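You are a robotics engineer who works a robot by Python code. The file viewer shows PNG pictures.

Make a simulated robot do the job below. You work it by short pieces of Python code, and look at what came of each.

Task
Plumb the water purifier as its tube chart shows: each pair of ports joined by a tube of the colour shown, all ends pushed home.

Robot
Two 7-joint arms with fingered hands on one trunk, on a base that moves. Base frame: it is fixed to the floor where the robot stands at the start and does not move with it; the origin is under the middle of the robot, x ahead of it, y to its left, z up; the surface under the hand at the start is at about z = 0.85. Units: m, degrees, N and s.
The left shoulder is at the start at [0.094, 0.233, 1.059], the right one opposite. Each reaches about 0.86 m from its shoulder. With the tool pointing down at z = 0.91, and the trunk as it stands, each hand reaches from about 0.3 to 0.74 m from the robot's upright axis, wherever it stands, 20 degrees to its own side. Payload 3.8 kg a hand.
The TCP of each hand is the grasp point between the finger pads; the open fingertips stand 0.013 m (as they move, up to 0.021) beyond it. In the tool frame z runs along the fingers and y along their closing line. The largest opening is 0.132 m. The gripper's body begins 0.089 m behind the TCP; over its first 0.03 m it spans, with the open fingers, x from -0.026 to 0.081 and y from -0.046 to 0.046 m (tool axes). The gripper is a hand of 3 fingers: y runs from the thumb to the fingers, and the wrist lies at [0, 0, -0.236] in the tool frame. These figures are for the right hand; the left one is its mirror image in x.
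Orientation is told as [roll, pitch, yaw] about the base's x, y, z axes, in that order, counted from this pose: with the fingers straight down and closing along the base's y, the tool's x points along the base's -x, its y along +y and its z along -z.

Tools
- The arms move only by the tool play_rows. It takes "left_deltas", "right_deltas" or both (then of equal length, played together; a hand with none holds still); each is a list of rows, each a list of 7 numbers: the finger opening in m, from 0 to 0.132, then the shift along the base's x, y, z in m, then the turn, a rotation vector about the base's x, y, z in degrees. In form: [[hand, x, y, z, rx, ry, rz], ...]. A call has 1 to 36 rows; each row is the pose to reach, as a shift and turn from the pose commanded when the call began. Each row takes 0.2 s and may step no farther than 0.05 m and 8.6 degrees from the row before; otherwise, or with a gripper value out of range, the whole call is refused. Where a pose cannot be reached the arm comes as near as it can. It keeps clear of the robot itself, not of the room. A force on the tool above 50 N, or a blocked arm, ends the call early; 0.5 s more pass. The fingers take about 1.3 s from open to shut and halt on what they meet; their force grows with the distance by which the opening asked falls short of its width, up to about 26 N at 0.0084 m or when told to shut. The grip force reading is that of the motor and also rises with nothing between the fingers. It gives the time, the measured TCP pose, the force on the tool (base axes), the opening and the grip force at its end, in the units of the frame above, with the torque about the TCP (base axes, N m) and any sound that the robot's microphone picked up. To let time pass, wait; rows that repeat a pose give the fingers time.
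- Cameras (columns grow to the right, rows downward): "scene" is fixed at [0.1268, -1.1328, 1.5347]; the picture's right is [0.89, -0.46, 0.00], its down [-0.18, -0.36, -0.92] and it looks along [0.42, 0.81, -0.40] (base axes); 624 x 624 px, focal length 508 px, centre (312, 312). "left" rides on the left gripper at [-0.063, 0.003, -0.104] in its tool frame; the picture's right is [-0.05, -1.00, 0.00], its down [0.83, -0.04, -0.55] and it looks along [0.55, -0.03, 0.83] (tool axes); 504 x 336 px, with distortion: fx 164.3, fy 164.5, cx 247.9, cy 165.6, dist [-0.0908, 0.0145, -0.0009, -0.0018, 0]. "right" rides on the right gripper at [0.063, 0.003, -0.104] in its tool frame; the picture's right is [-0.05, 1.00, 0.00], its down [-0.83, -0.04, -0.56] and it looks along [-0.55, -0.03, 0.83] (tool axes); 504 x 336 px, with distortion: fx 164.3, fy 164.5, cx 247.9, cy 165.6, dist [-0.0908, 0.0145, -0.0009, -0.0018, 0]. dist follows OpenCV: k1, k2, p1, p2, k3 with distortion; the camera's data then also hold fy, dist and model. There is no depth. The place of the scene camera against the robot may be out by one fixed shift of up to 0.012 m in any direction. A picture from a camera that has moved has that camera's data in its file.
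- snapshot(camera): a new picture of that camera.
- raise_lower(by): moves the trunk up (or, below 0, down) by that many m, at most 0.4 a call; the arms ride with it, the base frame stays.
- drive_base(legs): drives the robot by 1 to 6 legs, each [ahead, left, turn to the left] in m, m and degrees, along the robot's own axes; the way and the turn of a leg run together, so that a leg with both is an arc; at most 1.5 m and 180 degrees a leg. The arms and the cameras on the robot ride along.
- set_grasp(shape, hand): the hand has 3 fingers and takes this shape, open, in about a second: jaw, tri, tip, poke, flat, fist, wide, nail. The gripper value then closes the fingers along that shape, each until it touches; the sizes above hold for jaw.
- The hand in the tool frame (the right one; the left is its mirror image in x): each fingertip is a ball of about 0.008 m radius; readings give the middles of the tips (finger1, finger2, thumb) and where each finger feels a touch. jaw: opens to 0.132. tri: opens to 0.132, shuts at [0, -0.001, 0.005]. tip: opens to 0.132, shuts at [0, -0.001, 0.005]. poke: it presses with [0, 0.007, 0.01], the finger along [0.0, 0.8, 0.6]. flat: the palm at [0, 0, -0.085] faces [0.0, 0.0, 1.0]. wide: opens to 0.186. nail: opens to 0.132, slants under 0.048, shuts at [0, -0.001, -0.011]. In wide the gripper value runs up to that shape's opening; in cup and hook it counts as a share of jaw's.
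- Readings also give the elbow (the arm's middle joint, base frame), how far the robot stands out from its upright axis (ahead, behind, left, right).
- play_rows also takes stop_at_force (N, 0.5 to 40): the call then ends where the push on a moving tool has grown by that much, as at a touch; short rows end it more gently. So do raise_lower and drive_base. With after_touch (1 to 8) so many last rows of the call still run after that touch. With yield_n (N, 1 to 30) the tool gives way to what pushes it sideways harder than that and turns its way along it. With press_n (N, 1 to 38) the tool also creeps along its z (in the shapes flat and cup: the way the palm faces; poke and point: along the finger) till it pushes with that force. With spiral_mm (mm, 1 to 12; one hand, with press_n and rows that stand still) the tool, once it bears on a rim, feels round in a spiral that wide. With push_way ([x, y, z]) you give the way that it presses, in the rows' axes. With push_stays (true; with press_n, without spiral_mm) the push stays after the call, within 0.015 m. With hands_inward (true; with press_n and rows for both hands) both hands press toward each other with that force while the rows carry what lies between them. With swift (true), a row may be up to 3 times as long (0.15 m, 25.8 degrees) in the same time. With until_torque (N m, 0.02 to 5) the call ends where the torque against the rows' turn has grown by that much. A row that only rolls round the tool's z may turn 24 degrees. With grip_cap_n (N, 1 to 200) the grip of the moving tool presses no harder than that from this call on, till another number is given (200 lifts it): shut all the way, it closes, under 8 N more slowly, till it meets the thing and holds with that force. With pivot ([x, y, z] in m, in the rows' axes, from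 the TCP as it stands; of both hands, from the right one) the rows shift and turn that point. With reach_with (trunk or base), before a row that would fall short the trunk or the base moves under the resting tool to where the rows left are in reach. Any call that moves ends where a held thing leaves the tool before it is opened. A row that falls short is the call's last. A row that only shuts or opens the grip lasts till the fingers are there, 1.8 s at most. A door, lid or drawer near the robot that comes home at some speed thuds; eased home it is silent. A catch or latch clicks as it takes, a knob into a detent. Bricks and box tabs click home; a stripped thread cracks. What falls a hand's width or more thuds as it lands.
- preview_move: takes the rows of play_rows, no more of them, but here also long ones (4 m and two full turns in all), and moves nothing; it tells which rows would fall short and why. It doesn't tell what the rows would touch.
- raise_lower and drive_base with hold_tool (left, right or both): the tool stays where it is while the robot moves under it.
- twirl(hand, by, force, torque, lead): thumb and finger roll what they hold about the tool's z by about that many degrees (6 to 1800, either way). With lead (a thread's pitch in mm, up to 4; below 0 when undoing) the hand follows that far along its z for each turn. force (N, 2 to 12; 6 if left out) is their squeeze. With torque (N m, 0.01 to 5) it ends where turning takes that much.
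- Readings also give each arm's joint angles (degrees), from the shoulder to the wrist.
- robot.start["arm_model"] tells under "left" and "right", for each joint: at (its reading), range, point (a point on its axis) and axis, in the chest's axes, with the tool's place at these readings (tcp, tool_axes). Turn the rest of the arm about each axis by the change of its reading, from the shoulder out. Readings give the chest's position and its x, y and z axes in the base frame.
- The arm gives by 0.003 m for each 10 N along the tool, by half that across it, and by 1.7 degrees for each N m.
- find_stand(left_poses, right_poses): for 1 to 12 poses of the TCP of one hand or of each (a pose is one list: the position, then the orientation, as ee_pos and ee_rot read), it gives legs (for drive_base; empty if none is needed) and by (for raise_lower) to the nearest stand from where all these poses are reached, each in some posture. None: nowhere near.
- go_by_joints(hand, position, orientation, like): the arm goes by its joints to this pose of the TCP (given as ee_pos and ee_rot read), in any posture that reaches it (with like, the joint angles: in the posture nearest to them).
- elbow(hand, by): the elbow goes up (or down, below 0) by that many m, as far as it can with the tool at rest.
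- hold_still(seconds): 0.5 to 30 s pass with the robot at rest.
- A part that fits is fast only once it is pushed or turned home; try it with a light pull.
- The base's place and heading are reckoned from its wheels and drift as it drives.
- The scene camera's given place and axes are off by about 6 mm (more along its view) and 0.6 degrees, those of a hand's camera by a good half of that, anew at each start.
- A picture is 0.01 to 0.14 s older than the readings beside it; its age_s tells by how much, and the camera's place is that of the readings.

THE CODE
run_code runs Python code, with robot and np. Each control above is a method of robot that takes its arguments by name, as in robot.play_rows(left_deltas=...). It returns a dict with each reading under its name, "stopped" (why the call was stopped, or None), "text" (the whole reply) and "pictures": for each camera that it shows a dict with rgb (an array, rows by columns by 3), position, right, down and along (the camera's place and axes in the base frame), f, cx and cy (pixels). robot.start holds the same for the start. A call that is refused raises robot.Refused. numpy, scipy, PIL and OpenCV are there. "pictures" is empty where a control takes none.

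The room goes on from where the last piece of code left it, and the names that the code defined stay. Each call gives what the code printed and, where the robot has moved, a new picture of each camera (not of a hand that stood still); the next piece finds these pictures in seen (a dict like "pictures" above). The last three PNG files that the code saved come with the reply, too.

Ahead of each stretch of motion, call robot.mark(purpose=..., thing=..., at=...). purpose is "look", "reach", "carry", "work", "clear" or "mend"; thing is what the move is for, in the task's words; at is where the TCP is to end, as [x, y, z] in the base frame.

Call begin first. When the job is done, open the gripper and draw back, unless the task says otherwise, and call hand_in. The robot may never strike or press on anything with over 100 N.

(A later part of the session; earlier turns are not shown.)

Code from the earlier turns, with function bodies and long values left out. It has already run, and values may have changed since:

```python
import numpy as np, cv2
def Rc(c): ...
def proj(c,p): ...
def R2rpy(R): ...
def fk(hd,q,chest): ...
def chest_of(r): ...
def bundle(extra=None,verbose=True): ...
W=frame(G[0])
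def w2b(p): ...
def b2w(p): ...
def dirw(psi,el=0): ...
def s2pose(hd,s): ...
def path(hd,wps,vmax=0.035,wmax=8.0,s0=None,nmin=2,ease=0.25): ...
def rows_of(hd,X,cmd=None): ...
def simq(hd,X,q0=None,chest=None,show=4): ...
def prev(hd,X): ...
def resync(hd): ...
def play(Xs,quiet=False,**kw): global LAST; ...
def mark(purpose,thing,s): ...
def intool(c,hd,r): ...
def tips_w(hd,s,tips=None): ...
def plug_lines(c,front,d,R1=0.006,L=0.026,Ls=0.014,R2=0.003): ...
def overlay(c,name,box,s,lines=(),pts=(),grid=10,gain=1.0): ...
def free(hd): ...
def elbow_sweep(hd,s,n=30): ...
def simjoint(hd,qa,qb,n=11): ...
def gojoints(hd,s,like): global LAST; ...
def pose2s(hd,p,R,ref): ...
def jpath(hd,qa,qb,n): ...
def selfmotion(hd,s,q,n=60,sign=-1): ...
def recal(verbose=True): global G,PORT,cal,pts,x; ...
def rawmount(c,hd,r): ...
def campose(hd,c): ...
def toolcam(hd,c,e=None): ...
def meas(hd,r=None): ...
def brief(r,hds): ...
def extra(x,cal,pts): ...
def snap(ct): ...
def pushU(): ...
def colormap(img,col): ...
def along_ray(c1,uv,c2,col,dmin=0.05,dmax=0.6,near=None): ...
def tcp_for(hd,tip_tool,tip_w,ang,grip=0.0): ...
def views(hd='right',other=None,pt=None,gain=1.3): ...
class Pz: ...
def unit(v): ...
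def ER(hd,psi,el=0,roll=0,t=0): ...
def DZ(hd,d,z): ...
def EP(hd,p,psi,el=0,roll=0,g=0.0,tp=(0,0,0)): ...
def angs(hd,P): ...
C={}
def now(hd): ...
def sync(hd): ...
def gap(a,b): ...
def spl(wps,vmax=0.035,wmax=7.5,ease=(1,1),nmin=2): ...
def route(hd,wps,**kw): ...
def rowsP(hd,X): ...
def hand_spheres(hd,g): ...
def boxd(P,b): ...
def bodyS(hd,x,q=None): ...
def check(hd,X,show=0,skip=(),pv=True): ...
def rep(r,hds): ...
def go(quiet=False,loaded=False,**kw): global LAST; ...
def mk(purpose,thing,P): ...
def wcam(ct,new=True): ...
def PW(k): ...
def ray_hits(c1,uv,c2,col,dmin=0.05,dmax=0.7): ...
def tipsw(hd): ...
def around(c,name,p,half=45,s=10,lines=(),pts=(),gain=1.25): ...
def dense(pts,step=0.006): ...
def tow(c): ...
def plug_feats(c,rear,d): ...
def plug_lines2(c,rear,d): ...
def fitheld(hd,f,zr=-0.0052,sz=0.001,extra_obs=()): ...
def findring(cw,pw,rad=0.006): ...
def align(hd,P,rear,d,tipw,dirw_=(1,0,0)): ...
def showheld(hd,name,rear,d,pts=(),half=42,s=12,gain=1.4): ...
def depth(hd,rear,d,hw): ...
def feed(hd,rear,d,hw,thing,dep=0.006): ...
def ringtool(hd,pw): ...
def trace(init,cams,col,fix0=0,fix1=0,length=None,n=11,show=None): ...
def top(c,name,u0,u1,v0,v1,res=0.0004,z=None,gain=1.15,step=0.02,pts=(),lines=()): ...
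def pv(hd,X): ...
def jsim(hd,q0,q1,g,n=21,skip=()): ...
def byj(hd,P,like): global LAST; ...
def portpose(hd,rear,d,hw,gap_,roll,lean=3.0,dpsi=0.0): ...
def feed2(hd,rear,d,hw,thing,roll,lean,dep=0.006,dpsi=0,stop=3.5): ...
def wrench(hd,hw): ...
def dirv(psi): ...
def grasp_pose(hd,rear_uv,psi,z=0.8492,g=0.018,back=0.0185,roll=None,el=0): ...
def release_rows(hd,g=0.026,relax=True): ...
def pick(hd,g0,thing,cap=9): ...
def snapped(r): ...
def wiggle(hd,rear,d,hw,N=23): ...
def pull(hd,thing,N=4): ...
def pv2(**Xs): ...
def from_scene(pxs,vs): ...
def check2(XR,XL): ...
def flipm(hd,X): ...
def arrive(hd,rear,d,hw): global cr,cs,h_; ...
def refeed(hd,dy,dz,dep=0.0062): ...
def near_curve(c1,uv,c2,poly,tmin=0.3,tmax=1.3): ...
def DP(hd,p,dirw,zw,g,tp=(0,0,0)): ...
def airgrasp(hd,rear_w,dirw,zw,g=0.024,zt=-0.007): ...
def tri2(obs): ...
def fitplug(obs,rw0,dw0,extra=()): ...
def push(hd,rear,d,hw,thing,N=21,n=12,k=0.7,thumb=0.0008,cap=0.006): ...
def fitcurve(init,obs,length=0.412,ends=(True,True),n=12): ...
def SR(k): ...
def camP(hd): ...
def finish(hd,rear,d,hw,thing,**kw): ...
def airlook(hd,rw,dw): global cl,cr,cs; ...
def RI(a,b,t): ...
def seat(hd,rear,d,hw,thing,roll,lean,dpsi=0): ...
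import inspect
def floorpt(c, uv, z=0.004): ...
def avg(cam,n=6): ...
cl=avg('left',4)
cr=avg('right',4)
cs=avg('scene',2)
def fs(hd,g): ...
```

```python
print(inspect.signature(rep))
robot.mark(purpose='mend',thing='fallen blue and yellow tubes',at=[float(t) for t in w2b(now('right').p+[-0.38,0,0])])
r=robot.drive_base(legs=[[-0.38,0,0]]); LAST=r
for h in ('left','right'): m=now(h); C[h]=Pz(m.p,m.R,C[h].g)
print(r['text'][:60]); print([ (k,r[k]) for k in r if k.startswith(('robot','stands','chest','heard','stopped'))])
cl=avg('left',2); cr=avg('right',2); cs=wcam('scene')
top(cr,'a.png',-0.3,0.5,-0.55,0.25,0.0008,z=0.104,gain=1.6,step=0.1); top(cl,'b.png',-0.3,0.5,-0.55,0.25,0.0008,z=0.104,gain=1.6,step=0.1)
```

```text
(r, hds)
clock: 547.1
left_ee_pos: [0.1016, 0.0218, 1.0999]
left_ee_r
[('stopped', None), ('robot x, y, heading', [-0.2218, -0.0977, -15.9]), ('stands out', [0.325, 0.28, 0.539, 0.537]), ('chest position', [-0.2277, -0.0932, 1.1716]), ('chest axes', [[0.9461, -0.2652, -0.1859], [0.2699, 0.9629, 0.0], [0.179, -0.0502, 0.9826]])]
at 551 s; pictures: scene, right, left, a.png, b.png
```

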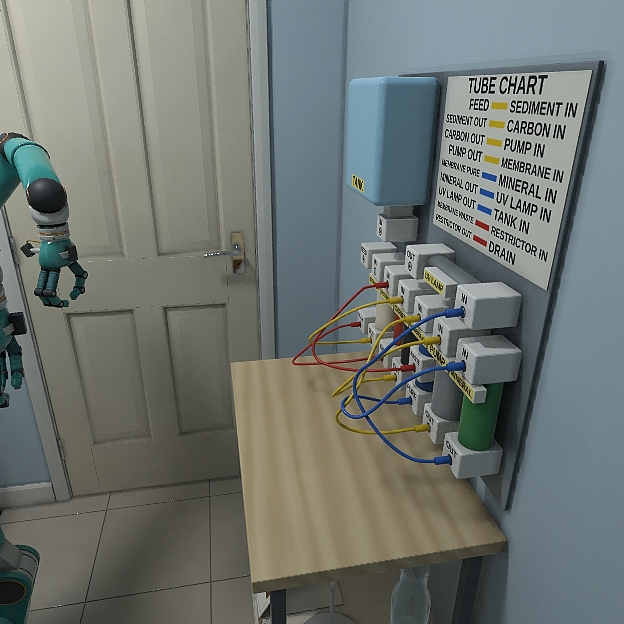

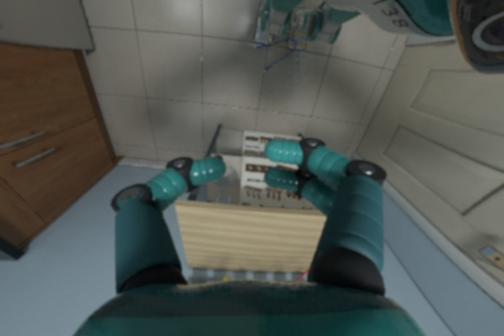

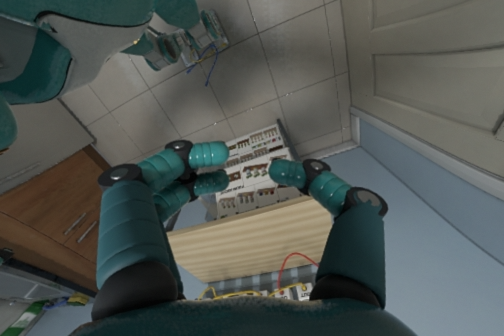

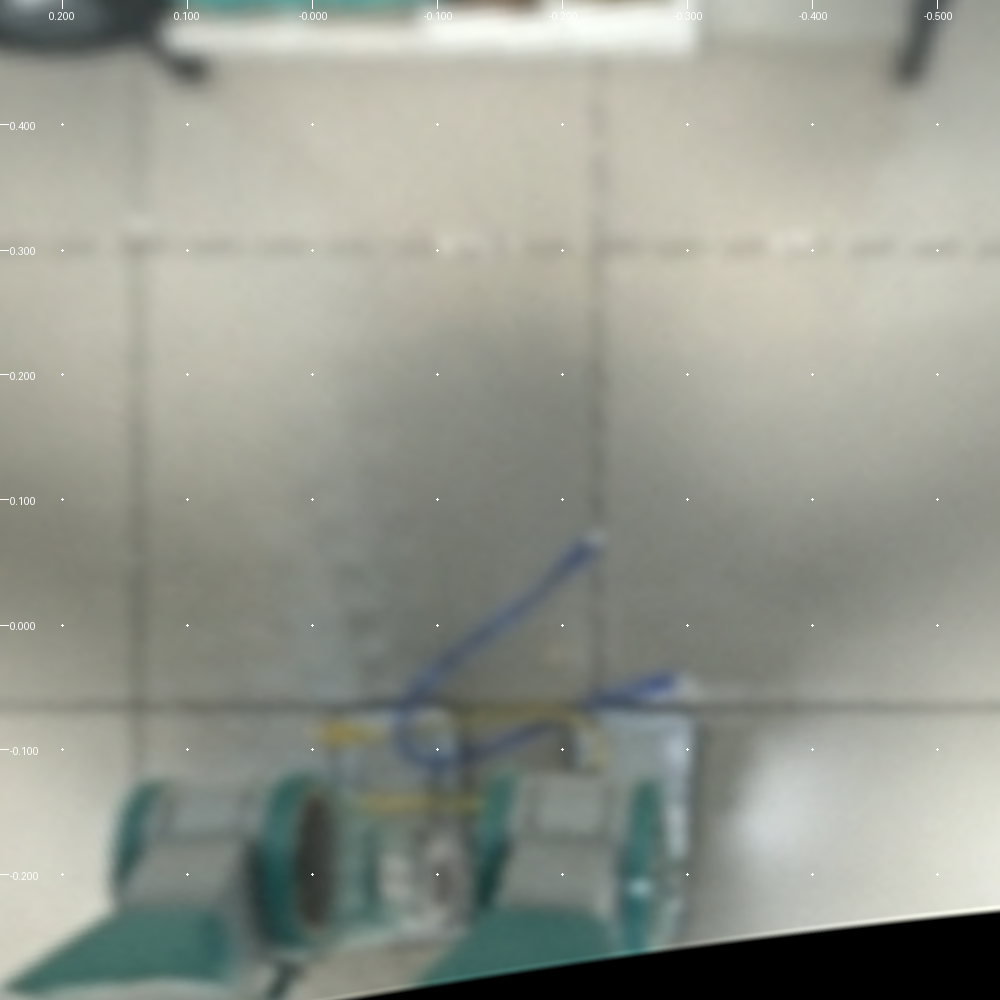

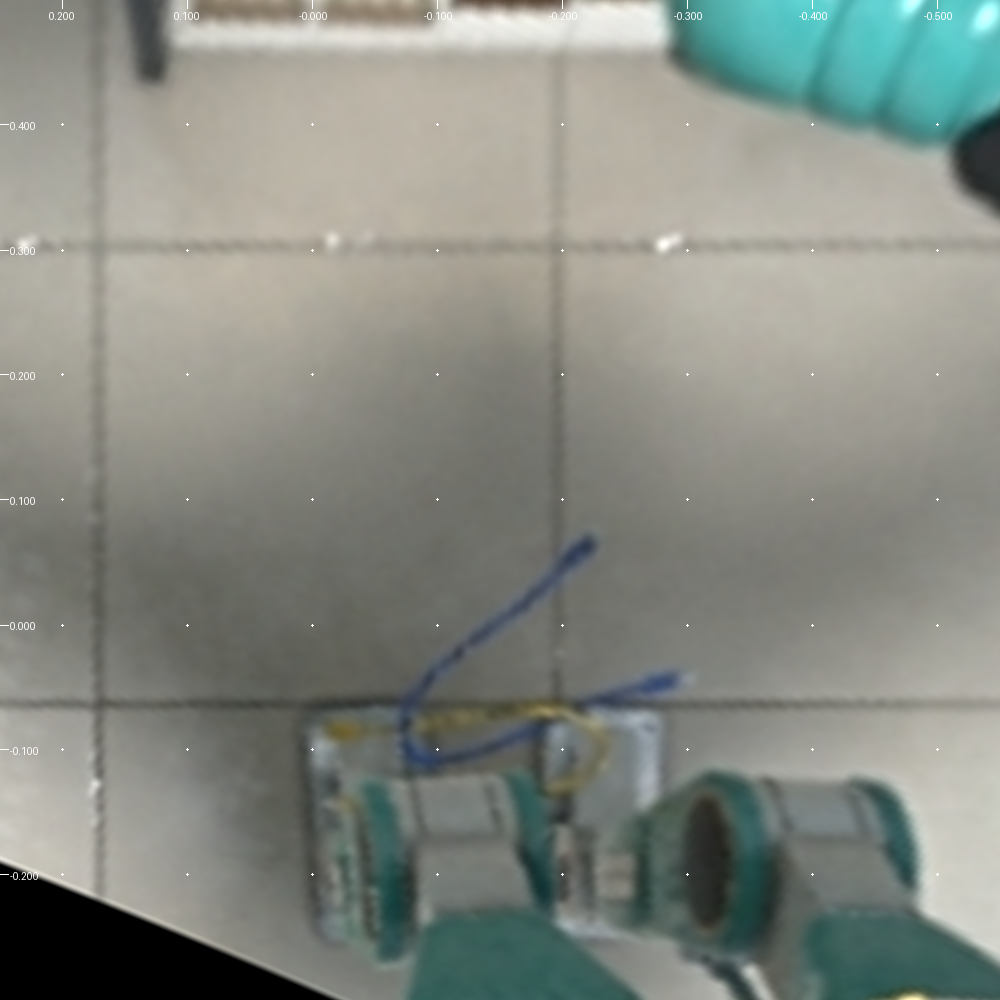

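```python
AX=b2w([-0.2218,-0.0977,0]); print(AX)
for hd,p in [('right',(0.046,-0.198))]:
    for psi,el,roll in [(-42,0,0),(-42,-6,0),(-42,-10,0),(-42,-10,-5),(-42,-15,0),(138,0,0),(138,10,0),(138,20,0)]:
        g=EP(hd,[p[0],p[1],0.10],psi,el,roll,0.02); print(hd,psi,el,roll,'wrist',(g.at([0,0,-0.236])-AX).round(2),fs(hd,g))
wR=EP('right',[0.22,-0.36,0.84],-30,0,0,0.026); wL=EP('left',[0.22,0.06,0.84],-120,0,0,0.026)
XR=spl([C['right'],wR],vmax=0.03); XL=spl([C['left'],wL],vmax=0.03)
check('right',XR,pv=False); check('left',XL,pv=False); flipm('right',XR); print(len(XR),len(XL),pv2(right=XR,left=XL)[:30])
```

```text
[-0.1872 -0.1539  0.    ]
right -42 0 0 wrist [ 0.23 -0.04  0.34] legs: [[-0.075, 0.0, 0.0]] by: -0.4
right -42 -6 0 wrist [ 0.25 -0.06  0.33] legs: [] by: -0.4
right -42 -10 0 wrist [ 0.26 -0.07  0.33] legs: [] by: -0.4
right -42 -10 -5 wrist [ 0.28 -0.06  0.33] legs: [] by: -0.4
right -42 -15 0 wrist [ 0.28 -0.08  0.33] legs: [] by: -0.4
right 138 0 0 wrist [ 0.23 -0.04  0.34] legs: [[-0.075, 0.0, 0.0]] by: -0.4
right 138 10 0 wrist [ 0.26 -0.07  0.33] legs: [] by: -0.4
right 138 20 0 wrist [ 0.29 -0.1   0.32] legs: [] by: -0.4
right rows 12 margin 8 ikerr 0.0 q end [86, 66, -89, 114, 83, -69, 8] {}
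left rows 15 margin 8 ikerr 0.0 q end [87, 66, -91, 114, -96, 68, 38] {}
flip margin 32 at 0
12 15 every row is in reach
left fin
at 559 s; pictures: scene
```

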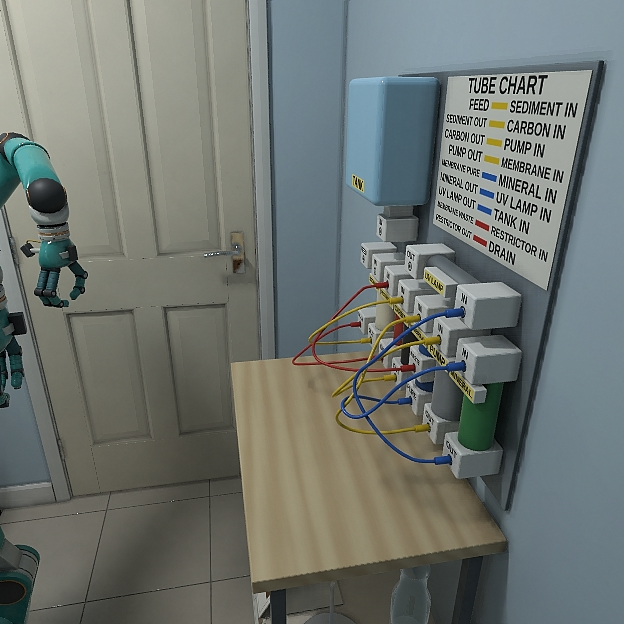

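```python
mk('mend','fallen blue and yellow tubes',wR)
XR=spl([C['right'],wR],vmax=0.024); n=max(len(XR),len(XL))
r=go(right=XR+[XR[-1]]*(n-len(XR)),left=XL+[XL[-1]]*(n-len(XL)),loaded=True)
mk('mend','fallen blue and yellow tubes',wR.mv([0,0,-0.4]))
r=robot.raise_lower(by=-0.4); LAST=r
for h in ('left','right'): m=now(h); C[h]=Pz(m.p,m.R,C[h].g); print(h,m.p.round(3),np.round(angs(h,m),1),r[h+'_joint angles'],b2w(r[h+'_elbow']).round(2))
print([ (k,r[k]) for k in r if k.startswith(('robot','stands','chest','heard','stopped','trunk'))])
cl=avg('left',2); cr=avg('right',2); cs=wcam('scene')
top(cr,'a.png',-0.3,0.3,-0.5,0.2,0.0007,z=0.104,gain=1.6,step=0.1); top(cl,'b.png',-0.3,0.3,-0.5,0.2,0.0007,z=0.104,gain=1.6,step=0.1)
```

```text
left t 562.8 p [0.2184 0.0613 0.8385] ang [-119.7   -0.2    0. ] err [-1.6  1.3 -1.5] F [-0.4 -0.2  0.1] Fm  w 0.0261 gf 0.1 q [109, 61, -121, 115, -88, 49, 40]
right t 562.8 p [ 0.2198 -0.3606  0.8401] ang [-29.9  -0.    0.1] err [-0.2 -0.6  0.1] F [-0.2  0.2  0.9] Fm  w 0.0256 gf 0.0 q [100, 64, -109, 115, 88, -57, 9]
left [0.217 0.06  0.534] [-119.8    0.5   -0.4] [102.8, 81.0, -81.6, 134.3, -105.6, 73.9, 50.7] [0.14 0.34 0.86]
right [ 0.217 -0.36   0.534] [-30.2  -0.4  -0.2] [96.2, 80.0, -73.3, 134.2, 73.9, -77.8, 19.7] [ 0.14 -0.64  0.84]
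[('stopped', 'the arm was blocked (base on something outside, ahead, 0.09 m up); the commanded pose is now the measured one'), ('trunk travel left (down, up)', [-0.171, 0.311]), ('robot x, y, heading', [-0.2217, -0.0977, -15.9]), ('stands out', [0.473, 0.305, 0.558, 0.558]), ('chest position', [-0.1414, -0.1168, 0.8771]), ('chest axes', [[0.7389, -0.207, -0.6412], [0.2699, 0.9629, 0.0003], [0.6173, -0.1733, 0.7674]])]
at 574 s; pictures: scene, right, left, a.png, b.png
```

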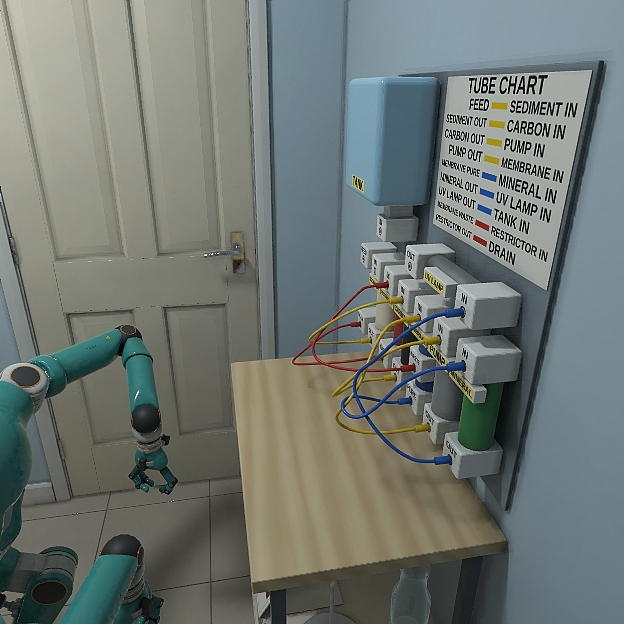

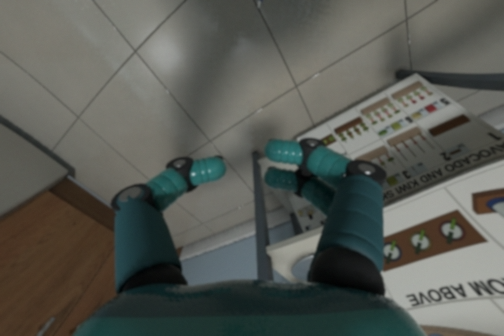

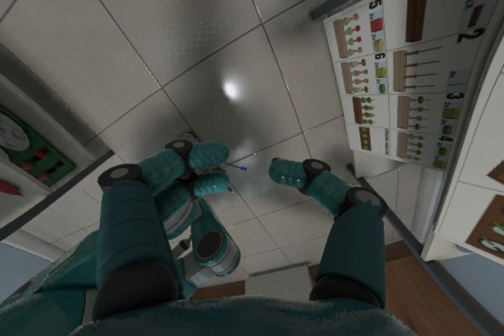

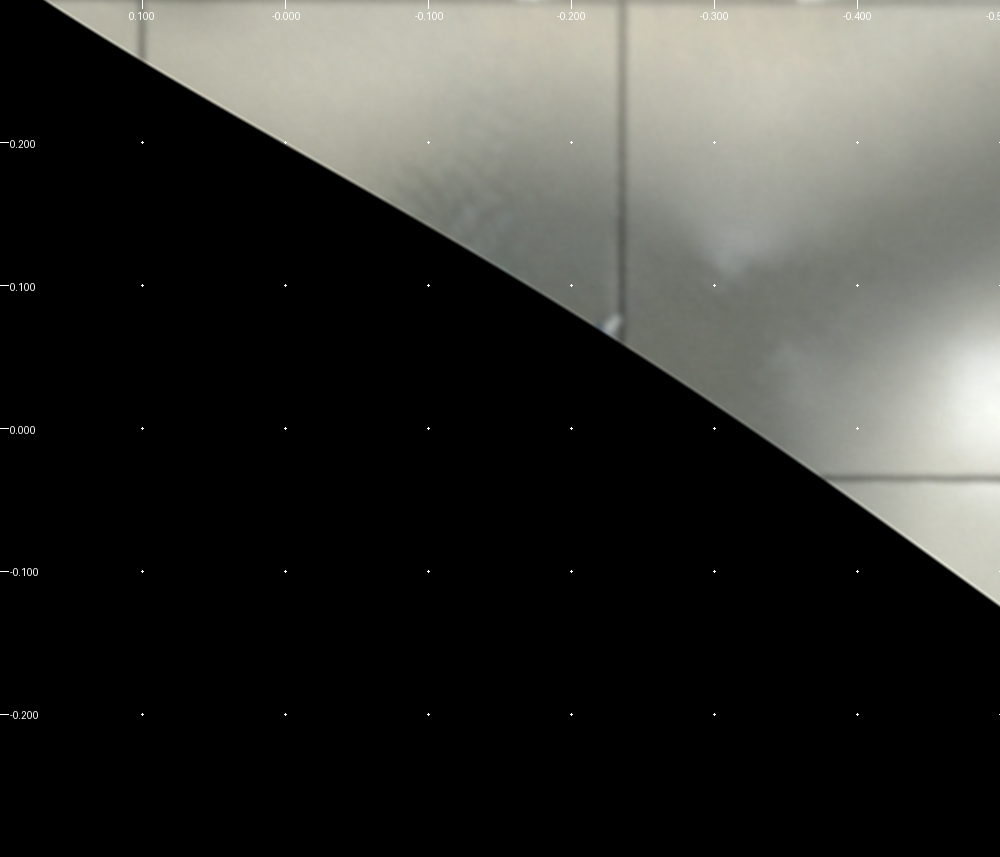

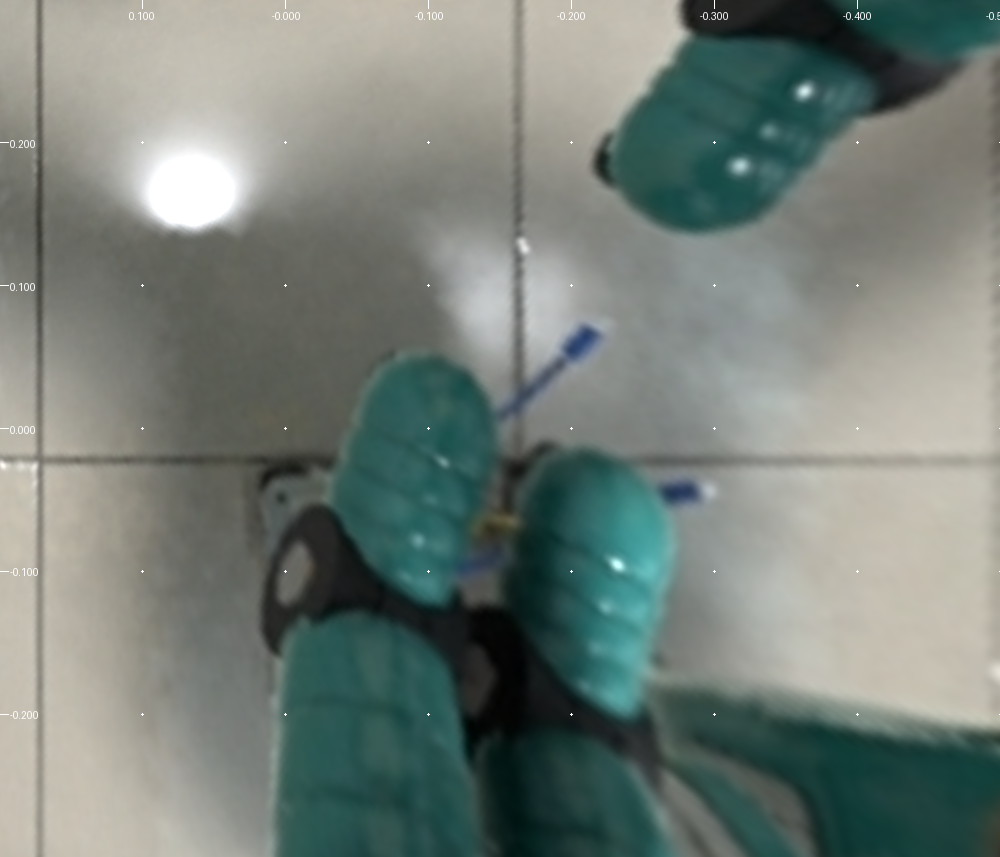

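```python
print(LAST['text'])
overlay(cl,'a.png',(150,110,290,290),6,gain=1.7)
for psi,el,roll in [(-42,0,0),(-42,-3,0),(-42,-6,0),(-42,-10,0),(-42,-6,-3)]:
    g=EP('right',[0.044,-0.192,0.10],psi,el,roll,0.02)
    X=spl([C['right'],EP('right',[0.14,-0.25,0.28],psi,el,roll,0.02),g.mv([0.02,-0.01,0.05]),g],vmax=0.04)
    print(psi,el,roll,pv2(right=X)[:330].replace('\n',' | '))
```

```text
clock: 569.9
left_ee_pos: [0.226, -0.0, 0.5335]
left_ee_rot: [0.4, 0.4, 44.5]
left_contact_force: [-0.9, -0.8, 0.0]
left_moment: [0.02, -0.01, 0.01]
left_gripper_width: 0.0261
left_finger_force: 0.1
left_shape: nail
left_fingertips: [[-0.0123, 0.0213, -0.0116], [0.0118, 0.0194, -0.0103], [-0.0001, -0.0225, -0.0122]]
left_joint angles: [102.8, 81.0, -81.6, 134.3, -105.6, 73.9, 50.7]
left_elbow: [0.2305, 0.2856, 0.8569]
right_ee_pos: [0.1133, -0.4055, 0.5338]
right_ee_rot: [-0.1, 0.4, -45.7]
right_contact_force: [-0.4, 0.1, 0.0]
right_moment: [0.03, 0.01, 0.02]
right_gripper_width: 0.0256
right_finger_force: 0.1
right_shape: nail
right_fingertips: [[0.0121, 0.0212, -0.011], [-0.012, 0.0208, -0.0108], [-0.0002, -0.0222, -0.0116]]
right_joint angles: [96.2, 80.0, -73.3, 134.2, 73.9, -77.8, 19.7]
right_elbow: [-0.0366, -0.6523, 0.8429]
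the trunk leant on something, up to 52 N
trunk travel left (down, up): [-0.171, 0.311]
robot x, y, heading: [-0.2217, -0.0977, -15.9]
stands out: [0.473, 0.305, 0.558, 0.558]
chest position: [-0.1414, -0.1168, 0.8771]
chest axes: [[0.7389, -0.207, -0.6412], [0.2699, 0.9629, 0.0003], [0.6173, -0.1733, 0.7674]]
stops so far: 1
stopped: the arm was blocked (base on something outside, ahead, 0.09 m up); the commanded pose is now the measured one
-42 0 0 every row is in reach | right fingertips at the last pose, as now bent (base frame): [[0.002, -0.175, 0.111], [0.015, -0.196, 0.111], [-0.028, -0.209, 0.112]]
-42 -3 0 every row is in reach | right fingertips at the last pose, as now bent (base frame): [[0.003, -0.176, 0.112], [0.015, -0.196, 0.11], [-0.028, -0.21, 0.112]]
-42 -6 0 every row is in reach | right fingertips at the last pose, as now bent (base frame): [[0.003, -0.176, 0.112], [0.016, -0.197, 0.11], [-0.028, -0.21, 0.112]]
-42 -10 0 every row is in reach | right fingertips at the last pose, as now bent (base frame): [[0.003, -0.177, 0.113], [0.016, -0.197, 0.109], [-0.027, -0.211, 0.112]]
-42 -6 -3 every row is in reach | right fingertips at the last pose, as now bent (base frame): [[0.003, -0.176, 0.111], [0.016, -0.196, 0.108], [-0.027, -0.21, 0.113]]
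at 580 s; pictures: scene, a.png
```

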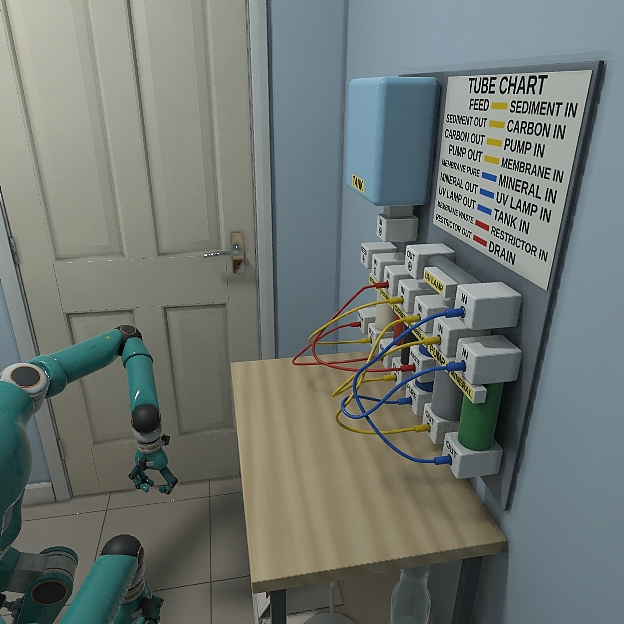

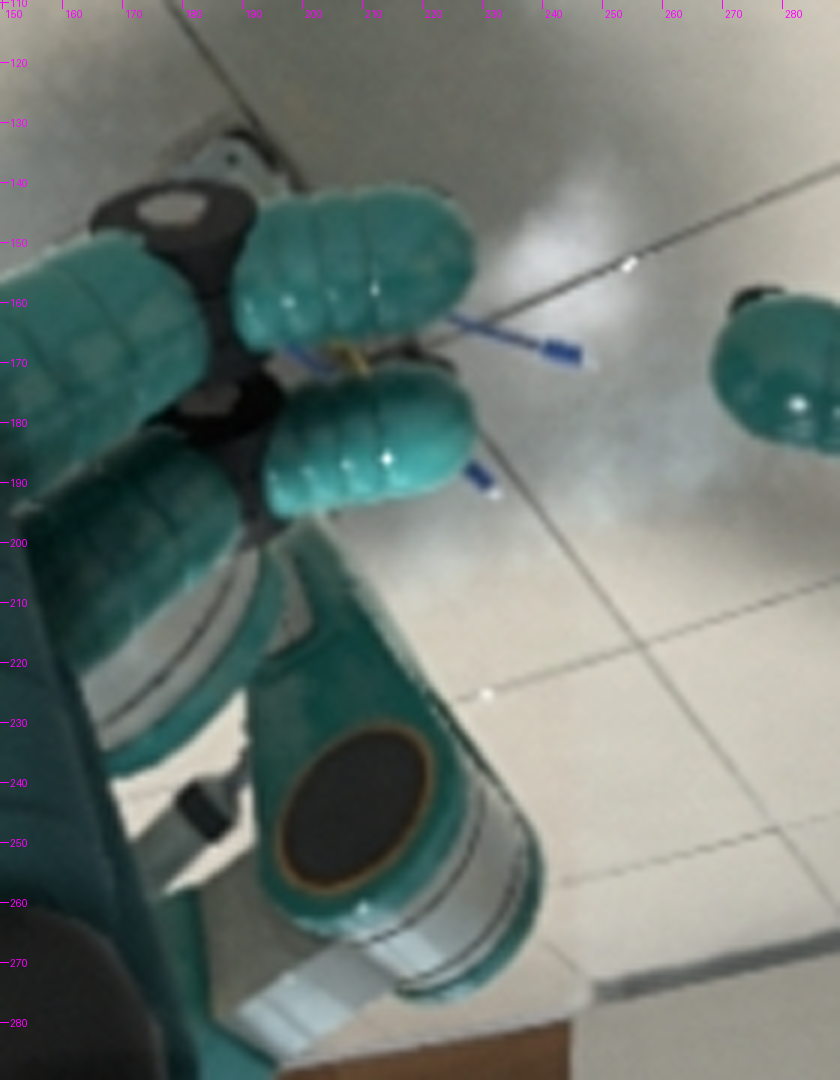

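```python
q=np.array(LAST['right_joint angles'],float); _,_,pts,axs=fk('right',q,chest_of(LAST)); S_=b2w(pts[1]); l1=np.linalg.norm(pts[3]-pts[1]); l2=np.linalg.norm(pts[5]-pts[3]); print(S_.round(3),l1,l2, robot.start['arm_model']['right']['range'])
for el in (0,-4):
    g=EP('right',[0.044,-0.192,0.10],-42,el,0,0.02); print(np.linalg.norm(g.at([0,0,-0.236])-S_))
for dz in (0.02,0.03,0.04,0.05):
    g=EP('right',[0.044,-0.192,0.10-dz],-42,-2,0,0.02)
    X=spl([C['right'],EP('right',[0.14,-0.25,0.28],-42,0,0,0.02),g.mv([0.02,-0.01,0.05]),g],vmax=0.04)
    print(dz,pv2(right=X)[:260].replace('\n',' | '))
```

```text
[-0.06  -0.387  0.868] 0.32377665739929984 0.2990401238148896 [[-66.0, 170.0], [-23.0, 147.0], [-147.0, 147.0], [2.0, 144.0], [-164.0, 164.0], [-115.0, 115.0], [-172.0, 172.0]]
0.575773660469074
0.5750200092226366
0.02 right hand would fall short: row 15 (row 15: the arm would meet the robot's body; short by 0.014 m and 0.0 degrees; no clear posture reaches the last pose from here; it does with the base -0.071 m ahead and 0.071 to the left and the trunk moved by -0.15; with 
0.03 right hand would fall short: row 14, 15 (row 14: the arm would meet the robot's body; short by 0.013 m and 0.0 degrees; no clear posture reaches the last pose from here; it does with the base -0.071 m ahead and 0.071 to the left and the trunk moved by -0.15; w
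0.04 right hand would fall short: row 15, 16 (row 15: the arm would meet the robot's body; short by 0.024 m and 0.0 degrees; no clear posture reaches the last pose from here; it does with the base -0.071 m ahead and 0.071 to the left and the trunk moved by -0.15; w
0.05 right hand would fall short: row 14, 15, 16 (row 14: the arm would meet the robot's body; short by 0.008 m and 0.0 degrees; no clear posture reaches the last pose from here; it does with the base -0.071 m ahead and 0.071 to the left and the trunk moved by -0.1
at 584 s; pictures: scene
```

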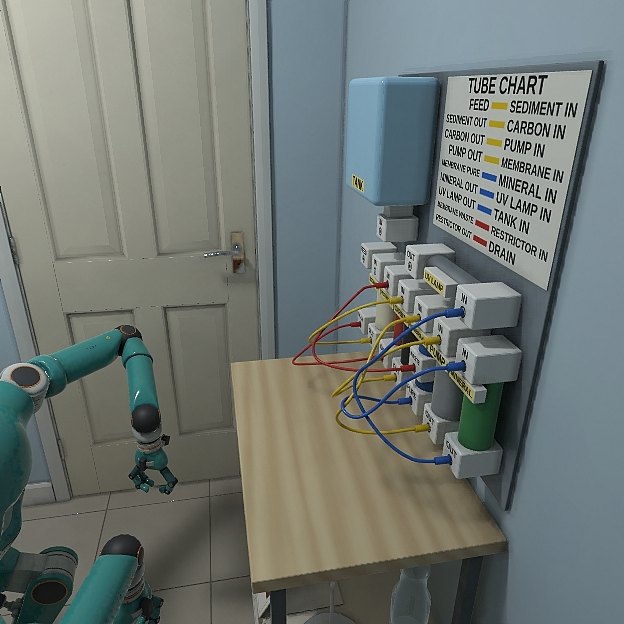

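```python
mk('mend','fallen blue and yellow tubes',now('right').mv([0,0,0.025]))
r=robot.raise_lower(by=0.025); LAST=r; print([l for l in r['text'].split('\n') if not l.startswith(('left_','right_','chest axes'))])
for h in ('left','right'): m=now(h); C[h]=Pz(m.p,m.R,C[h].g)
hvR=grasp_pose('right',(0.052,-0.199),-44,z=0.135,el=-1,roll=1)
XR=spl([C['right'],EP('right',[0.15,-0.27,0.33],-40,0,0,0.022),hvR.mv([0.025,-0.015,0.04]),hvR],vmax=0.03)
zw=unit(np.array([-0.03,-0.13,0.1])-np.array([0.19,0.06,0.36])); print(zw)
wL=DP('left',[0.19,0.06,0.36],[-0.45,-0.55,0.7],zw,0.026)
XL=spl([C['left'],wL],vmax=0.03)
check2(XR,XL); print(len(XR),len(XL),pv2(right=XR,left=XL)[:400]); print(wL.at([0,0,-0.236]))
```

```text
['clock: 589.4', 'the trunk leant on something, up to 36 N', 'trunk travel left (down, up): [-0.196, 0.286]', 'robot x, y, heading: [-0.2216, -0.0977, -15.9]', 'stands out: [0.474, 0.303, 0.557, 0.556]', 'chest position: [-0.1463, -0.115, 0.9036]', 'stops so far: 1']
[-0.5641 -0.4872 -0.6667]
arm gap min 0.237 at 11
19 9 every row is in reach
left fingertips at the last pose, as now bent (base frame): [[0.202, 0.033, 0.36], [0.188, 0.023, 0.377], [0.217, -0.009, 0.365]]
right fingertips at the last pose, as now bent (base frame): [[0.0, -0.17, 0.148], [0.012, -0.191, 0.148], [-0.032, -0.203, 0.148]]
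[0.3174 0.1679 0.5267]
at 592 s; pictures: scene, right, left
```

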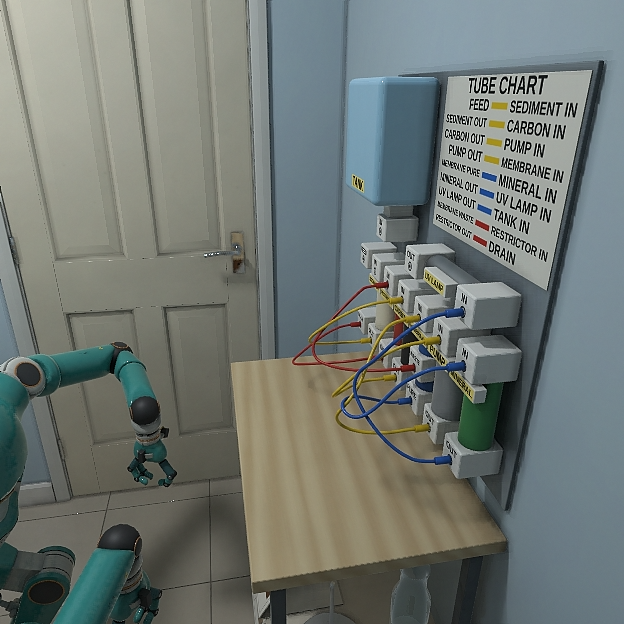

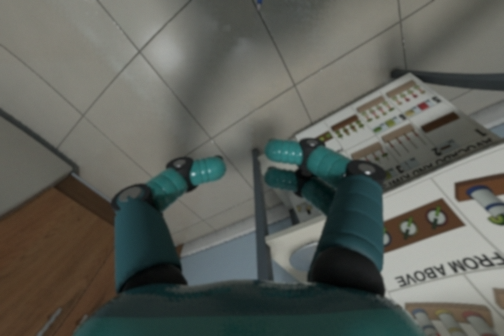

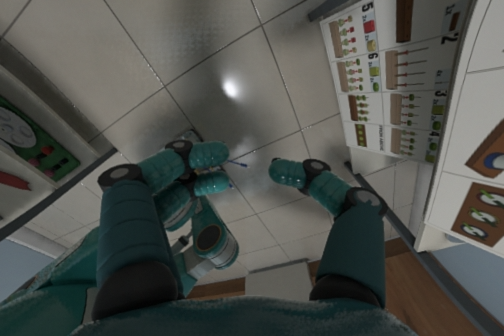

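```python
mk('mend','fallen blue tube',hvR)
XL=spl([C['left'],wL],vmax=0.015,wmax=4); n=max(len(XR),len(XL))
r=go(right=XR+[XR[-1]]*(n-len(XR)),left=XL+[XL[-1]]*(n-len(XL)),loaded=True)
print([l for l in r['text'].split('\n') if not l.startswith(('left_','right_','chest axes'))])
cl=avg('left',2); cr=avg('right',2)
top(cl,'a.png',-0.22,0.12,-0.34,0.06,0.0004,z=0.1,gain=1.7,step=0.05); top(cr,'b.png',0.0,0.11,-0.26,-0.14,0.00012,z=0.1,gain=1.5,step=0.01)
```

```text
left t 597.0 p [0.1898 0.0603 0.3599] ang [-129.4   44.5   -7.2] err [-0.2  0.3 -0.1] F [-0.5 -0.5  0.2] Fm  w 0.0261 gf 0.0 q [63, 53, -52, 72, -79, 80, -25]
right t 597.0 p [ 0.0396 -0.1867  0.1361] ang [-43.9  -1.3   0.9] err [ 0.9 -0.5  1.1] F [1.1 0.6 0.5] Fm  w 0.0179 gf 0.0 q [51, 15, -77, 62, 17, -52, 34]
  >> stops so far: 1
['clock: 597.0', "left joints allow a turn about the tool's z of: [140.0, -200.0]", "right joints allow a turn about the tool's z of: [30.0, -260.0]", 'trunk travel left (down, up): [-0.196, 0.286]', 'robot x, y, heading: [-0.2217, -0.0977, -15.9]', 'stands out: [0.557, 0.303, 0.505, 0.329]', 'chest position: [-0.1464, -0.115, 0.9036]', 'stops so far: 1']
at 602 s; pictures: scene, right, left, a.png, b.png
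```

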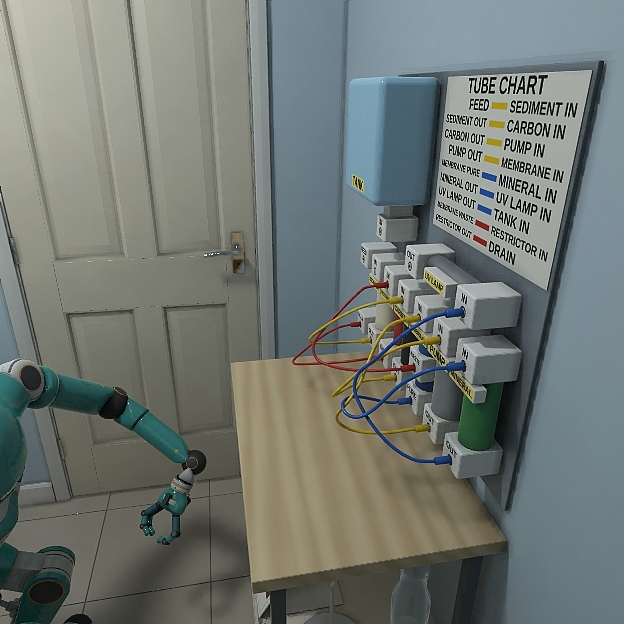

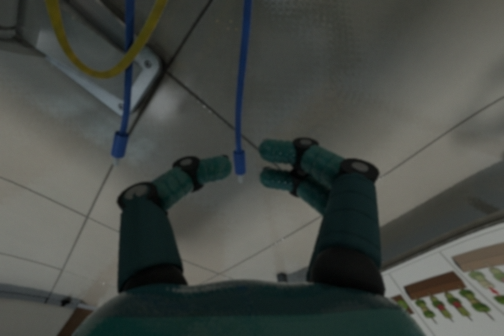

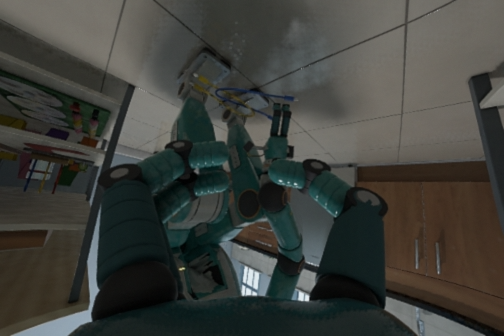

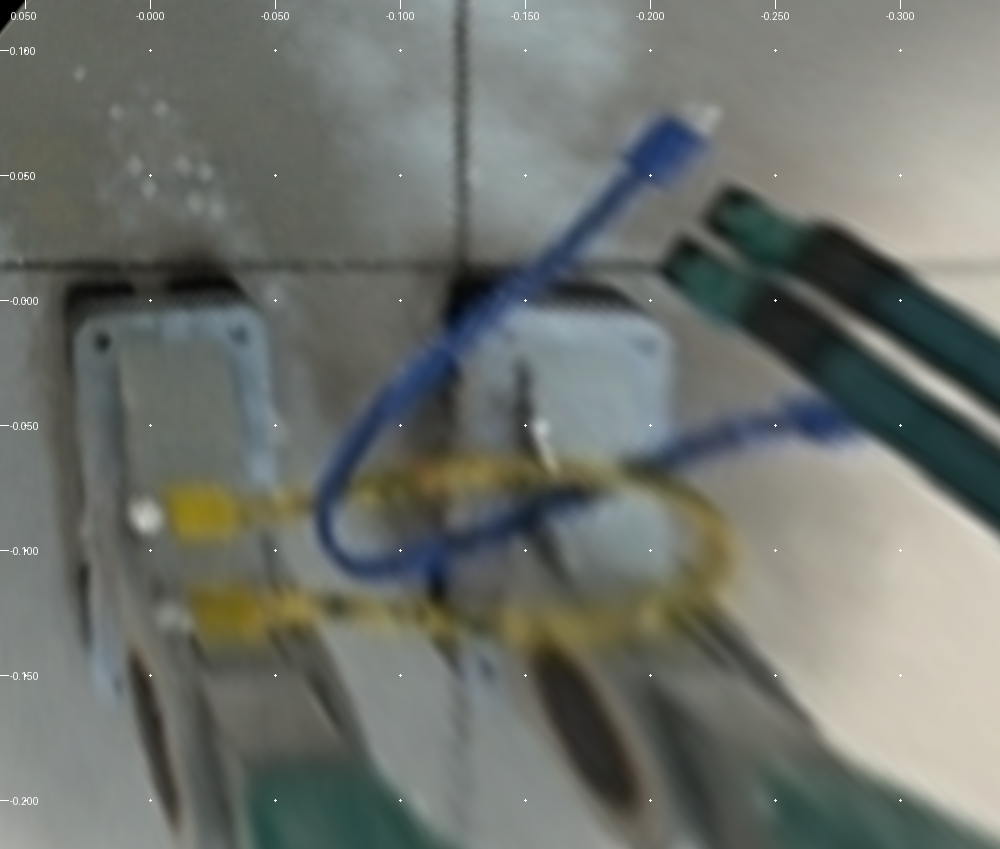

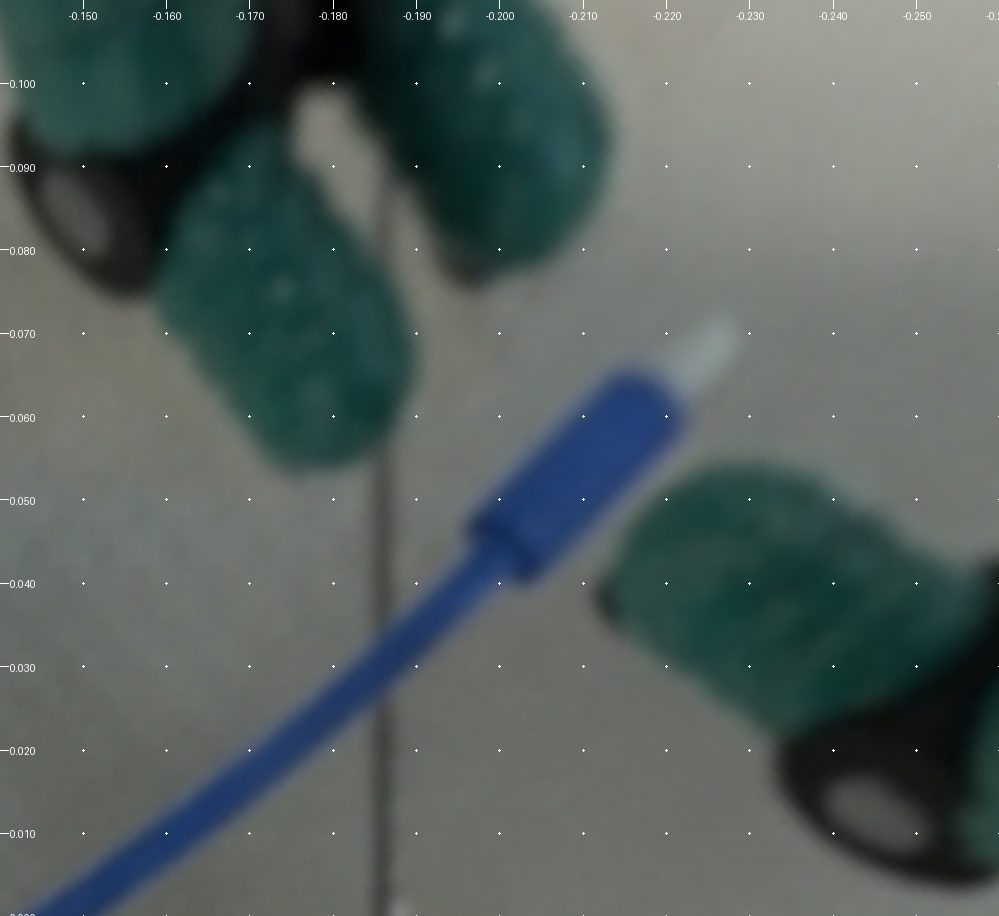

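```python
def unproj(c,u,v,z): return proj(c,np.array([u,v,z]))
o=[(cr,unproj(cr,0.0535,-0.2095,0.1)),(cl,unproj(cl,0.0595,-0.2055,0.1))]; print(tri2(o))
o=[(cr,unproj(cr,0.0715,-0.228,0.1)),(cl,unproj(cl,0.0765,-0.2265,0.1))]; print(tri2(o))
rw=np.array([0.045,-0.2015,0.096]); dw=dirv(-45)
around(cl,'a.png',rw,(26,20),18,plug_lines2(cl,rw,dw),tipsw('right'),2.0); around(cr,'b.png',rw,(26,26),16,plug_lines2(cr,rw,dw),[],1.8)
```

```text
(array([ 0.0556, -0.212 ,  0.0947]), [[0.0, -0.0], [-0.0, 0.0]])
(array([ 0.0739, -0.2308,  0.0961]), [[-0.1, 0.4], [-0.1, -0.1]])
at 605 s; pictures: a.png, b.png
```

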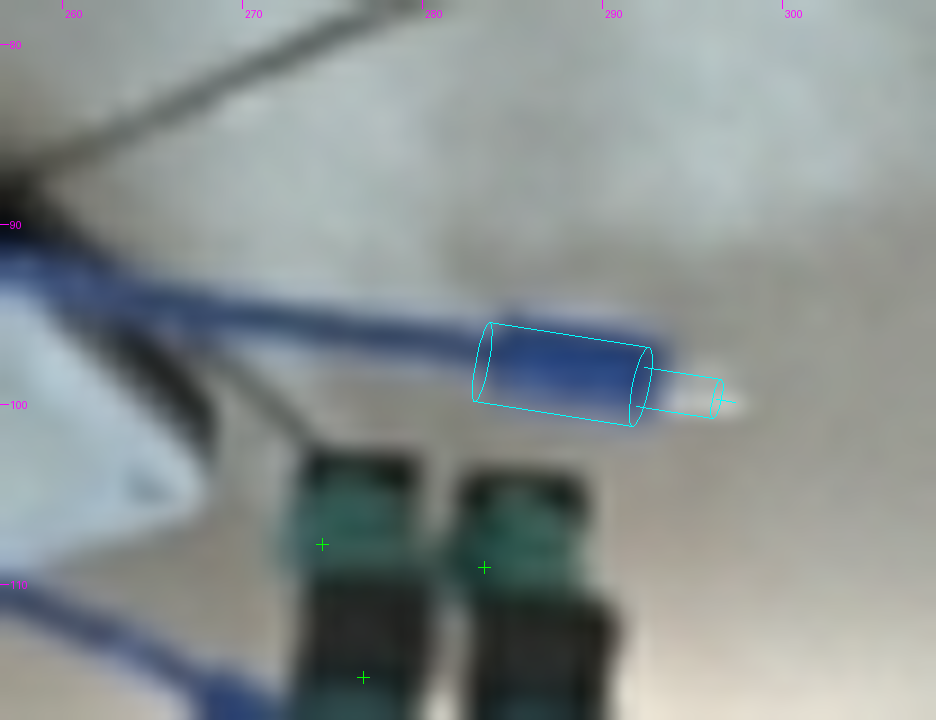

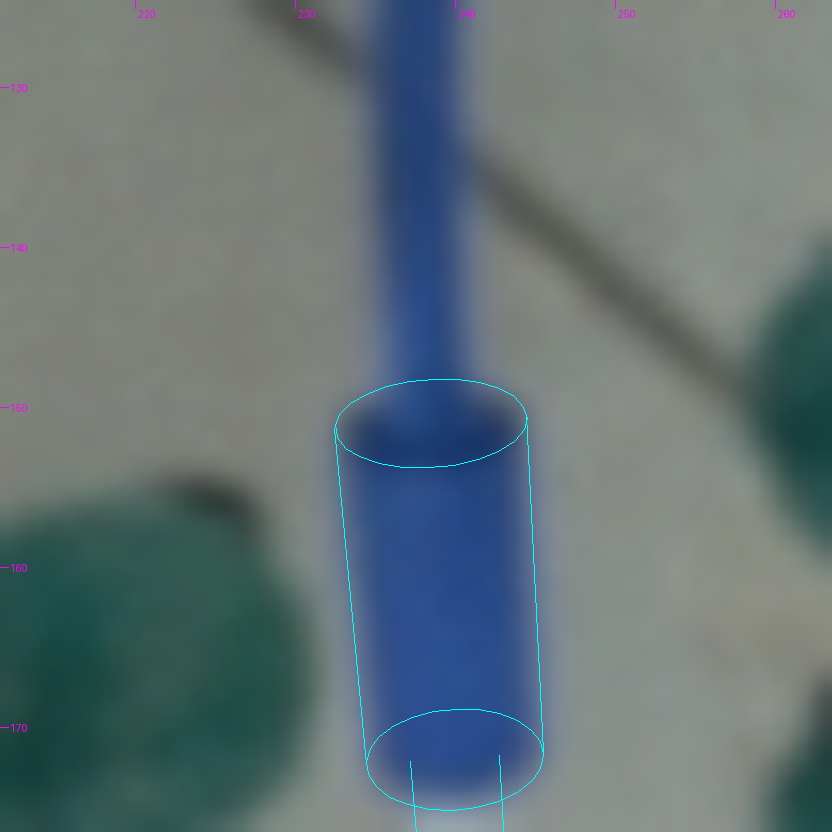

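```python
rw=np.array([0.0462,-0.2025,0.0945])
C['right']=Pz(now('right').p,C['right'].R,C['right'].g)
for el in (0,-4,-10):
  for z in (0.096,0.092,0.088,0.084):
    g=grasp_pose('right',rw[:2],-46,z=z,el=el,roll=1)
    X=spl([C['right'],g.mv([0,0,0.012]),g],vmax=0.012)
    print(el,z,pv2(right=X)[:130].replace('\n',' | '))
```

```text
0 0.096 every row is in reach | right fingertips at the last pose, as now bent (base frame): [[-0.01, -0.173, 0.107], [0.001, -0.194, 0.108]
0 0.092 every row is in reach | right fingertips at the last pose, as now bent (base frame): [[-0.01, -0.173, 0.103], [0.001, -0.194, 0.104]
0 0.088 right hand would fall short: row 6 (row 6: the arm would meet the robot's body; short by 0.004 m and 0.0 degrees; no clear posture
0 0.084 right hand would fall short: row 5, 6 (row 5: the arm would meet the robot's body; short by 0.007 m and 0.0 degrees; no clear post
-4 0.096 every row is in reach | right fingertips at the last pose, as now bent (base frame): [[-0.01, -0.174, 0.108], [0.002, -0.195, 0.107]
-4 0.092 every row is in reach | right fingertips at the last pose, as now bent (base frame): [[-0.01, -0.174, 0.104], [0.002, -0.195, 0.103]
-4 0.088 right hand would fall short: row 6 (row 6: the arm would meet the robot's body; short by 0.004 m and 0.0 degrees; no clear posture
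-4 0.084 right hand would fall short: row 5, 6 (row 5: the arm would meet the robot's body; short by 0.004 m and 0.0 degrees; no clear post
-10 0.096 every row is in reach | right fingertips at the last pose, as now bent (base frame): [[-0.009, -0.175, 0.109], [0.002, -0.196, 0.106
-10 0.092 every row is in reach | right fingertips at the last pose, as now bent (base frame): [[-0.009, -0.175, 0.105], [0.002, -0.196, 0.102
-10 0.088 right hand would fall short: row 6 (row 6: the arm would meet the robot's body; short by 0.005 m and 0.0 degrees; no clear posture
-10 0.084 right hand would fall short: row 5, 6 (row 5: the arm would meet the robot's body; short by 0.006 m and 0.0 degrees; no clear post
at 613 s; pictures: scene
```

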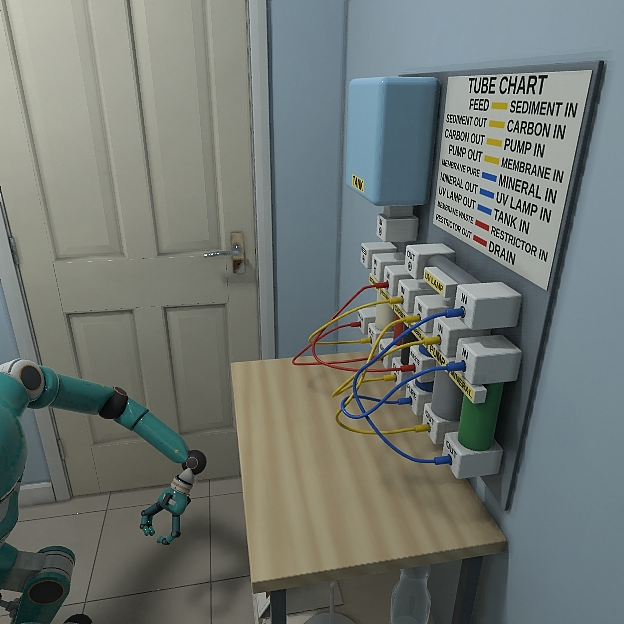

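```python
g0=grasp_pose('right',(0.0458,-0.2022),-47,z=0.0912,el=0,roll=1.5,g=0.018)
X=spl([C['right'],g0.mv([0,0,0.014]),g0],vmax=0.012)
print(pv2(right=X)[:100])
mk('mend','fallen blue tube',g0)
r=go(right=X,loaded=True)
cl=avg('left',2); cr=avg('right',2)
rw=np.array([0.0458,-0.2022,0.0955]); dw=dirv(-45)
around(cl,'a.png',rw,(26,20),18,plug_lines2(cl,rw,dw),tipsw('right'),2.0); around(cr,'b.png',rw,(45,45),10,plug_lines2(cr,rw,dw),tipsw('right'),1.8)
print(now('right').tool(rw)*1000)
```

```text
every row is in reach
right fingertips at the last pose, as now bent (base frame): [[-0.01, -0.173, 
right t 619.8 p [ 0.0323 -0.1884  0.0921] ang [-46.9  -0.    1.4] err [-0.8  0.3  0.9] F [ 0.4 -0.7 -1. ] Fm  w 0.0179 gf 0.1 q [74, -3, -146, 41, 52, -24, 79]
  >> stops so far: 1
[-19.018    0.5035  -3.3849]
at 627 s; pictures: scene, right, a.png, b.png
```

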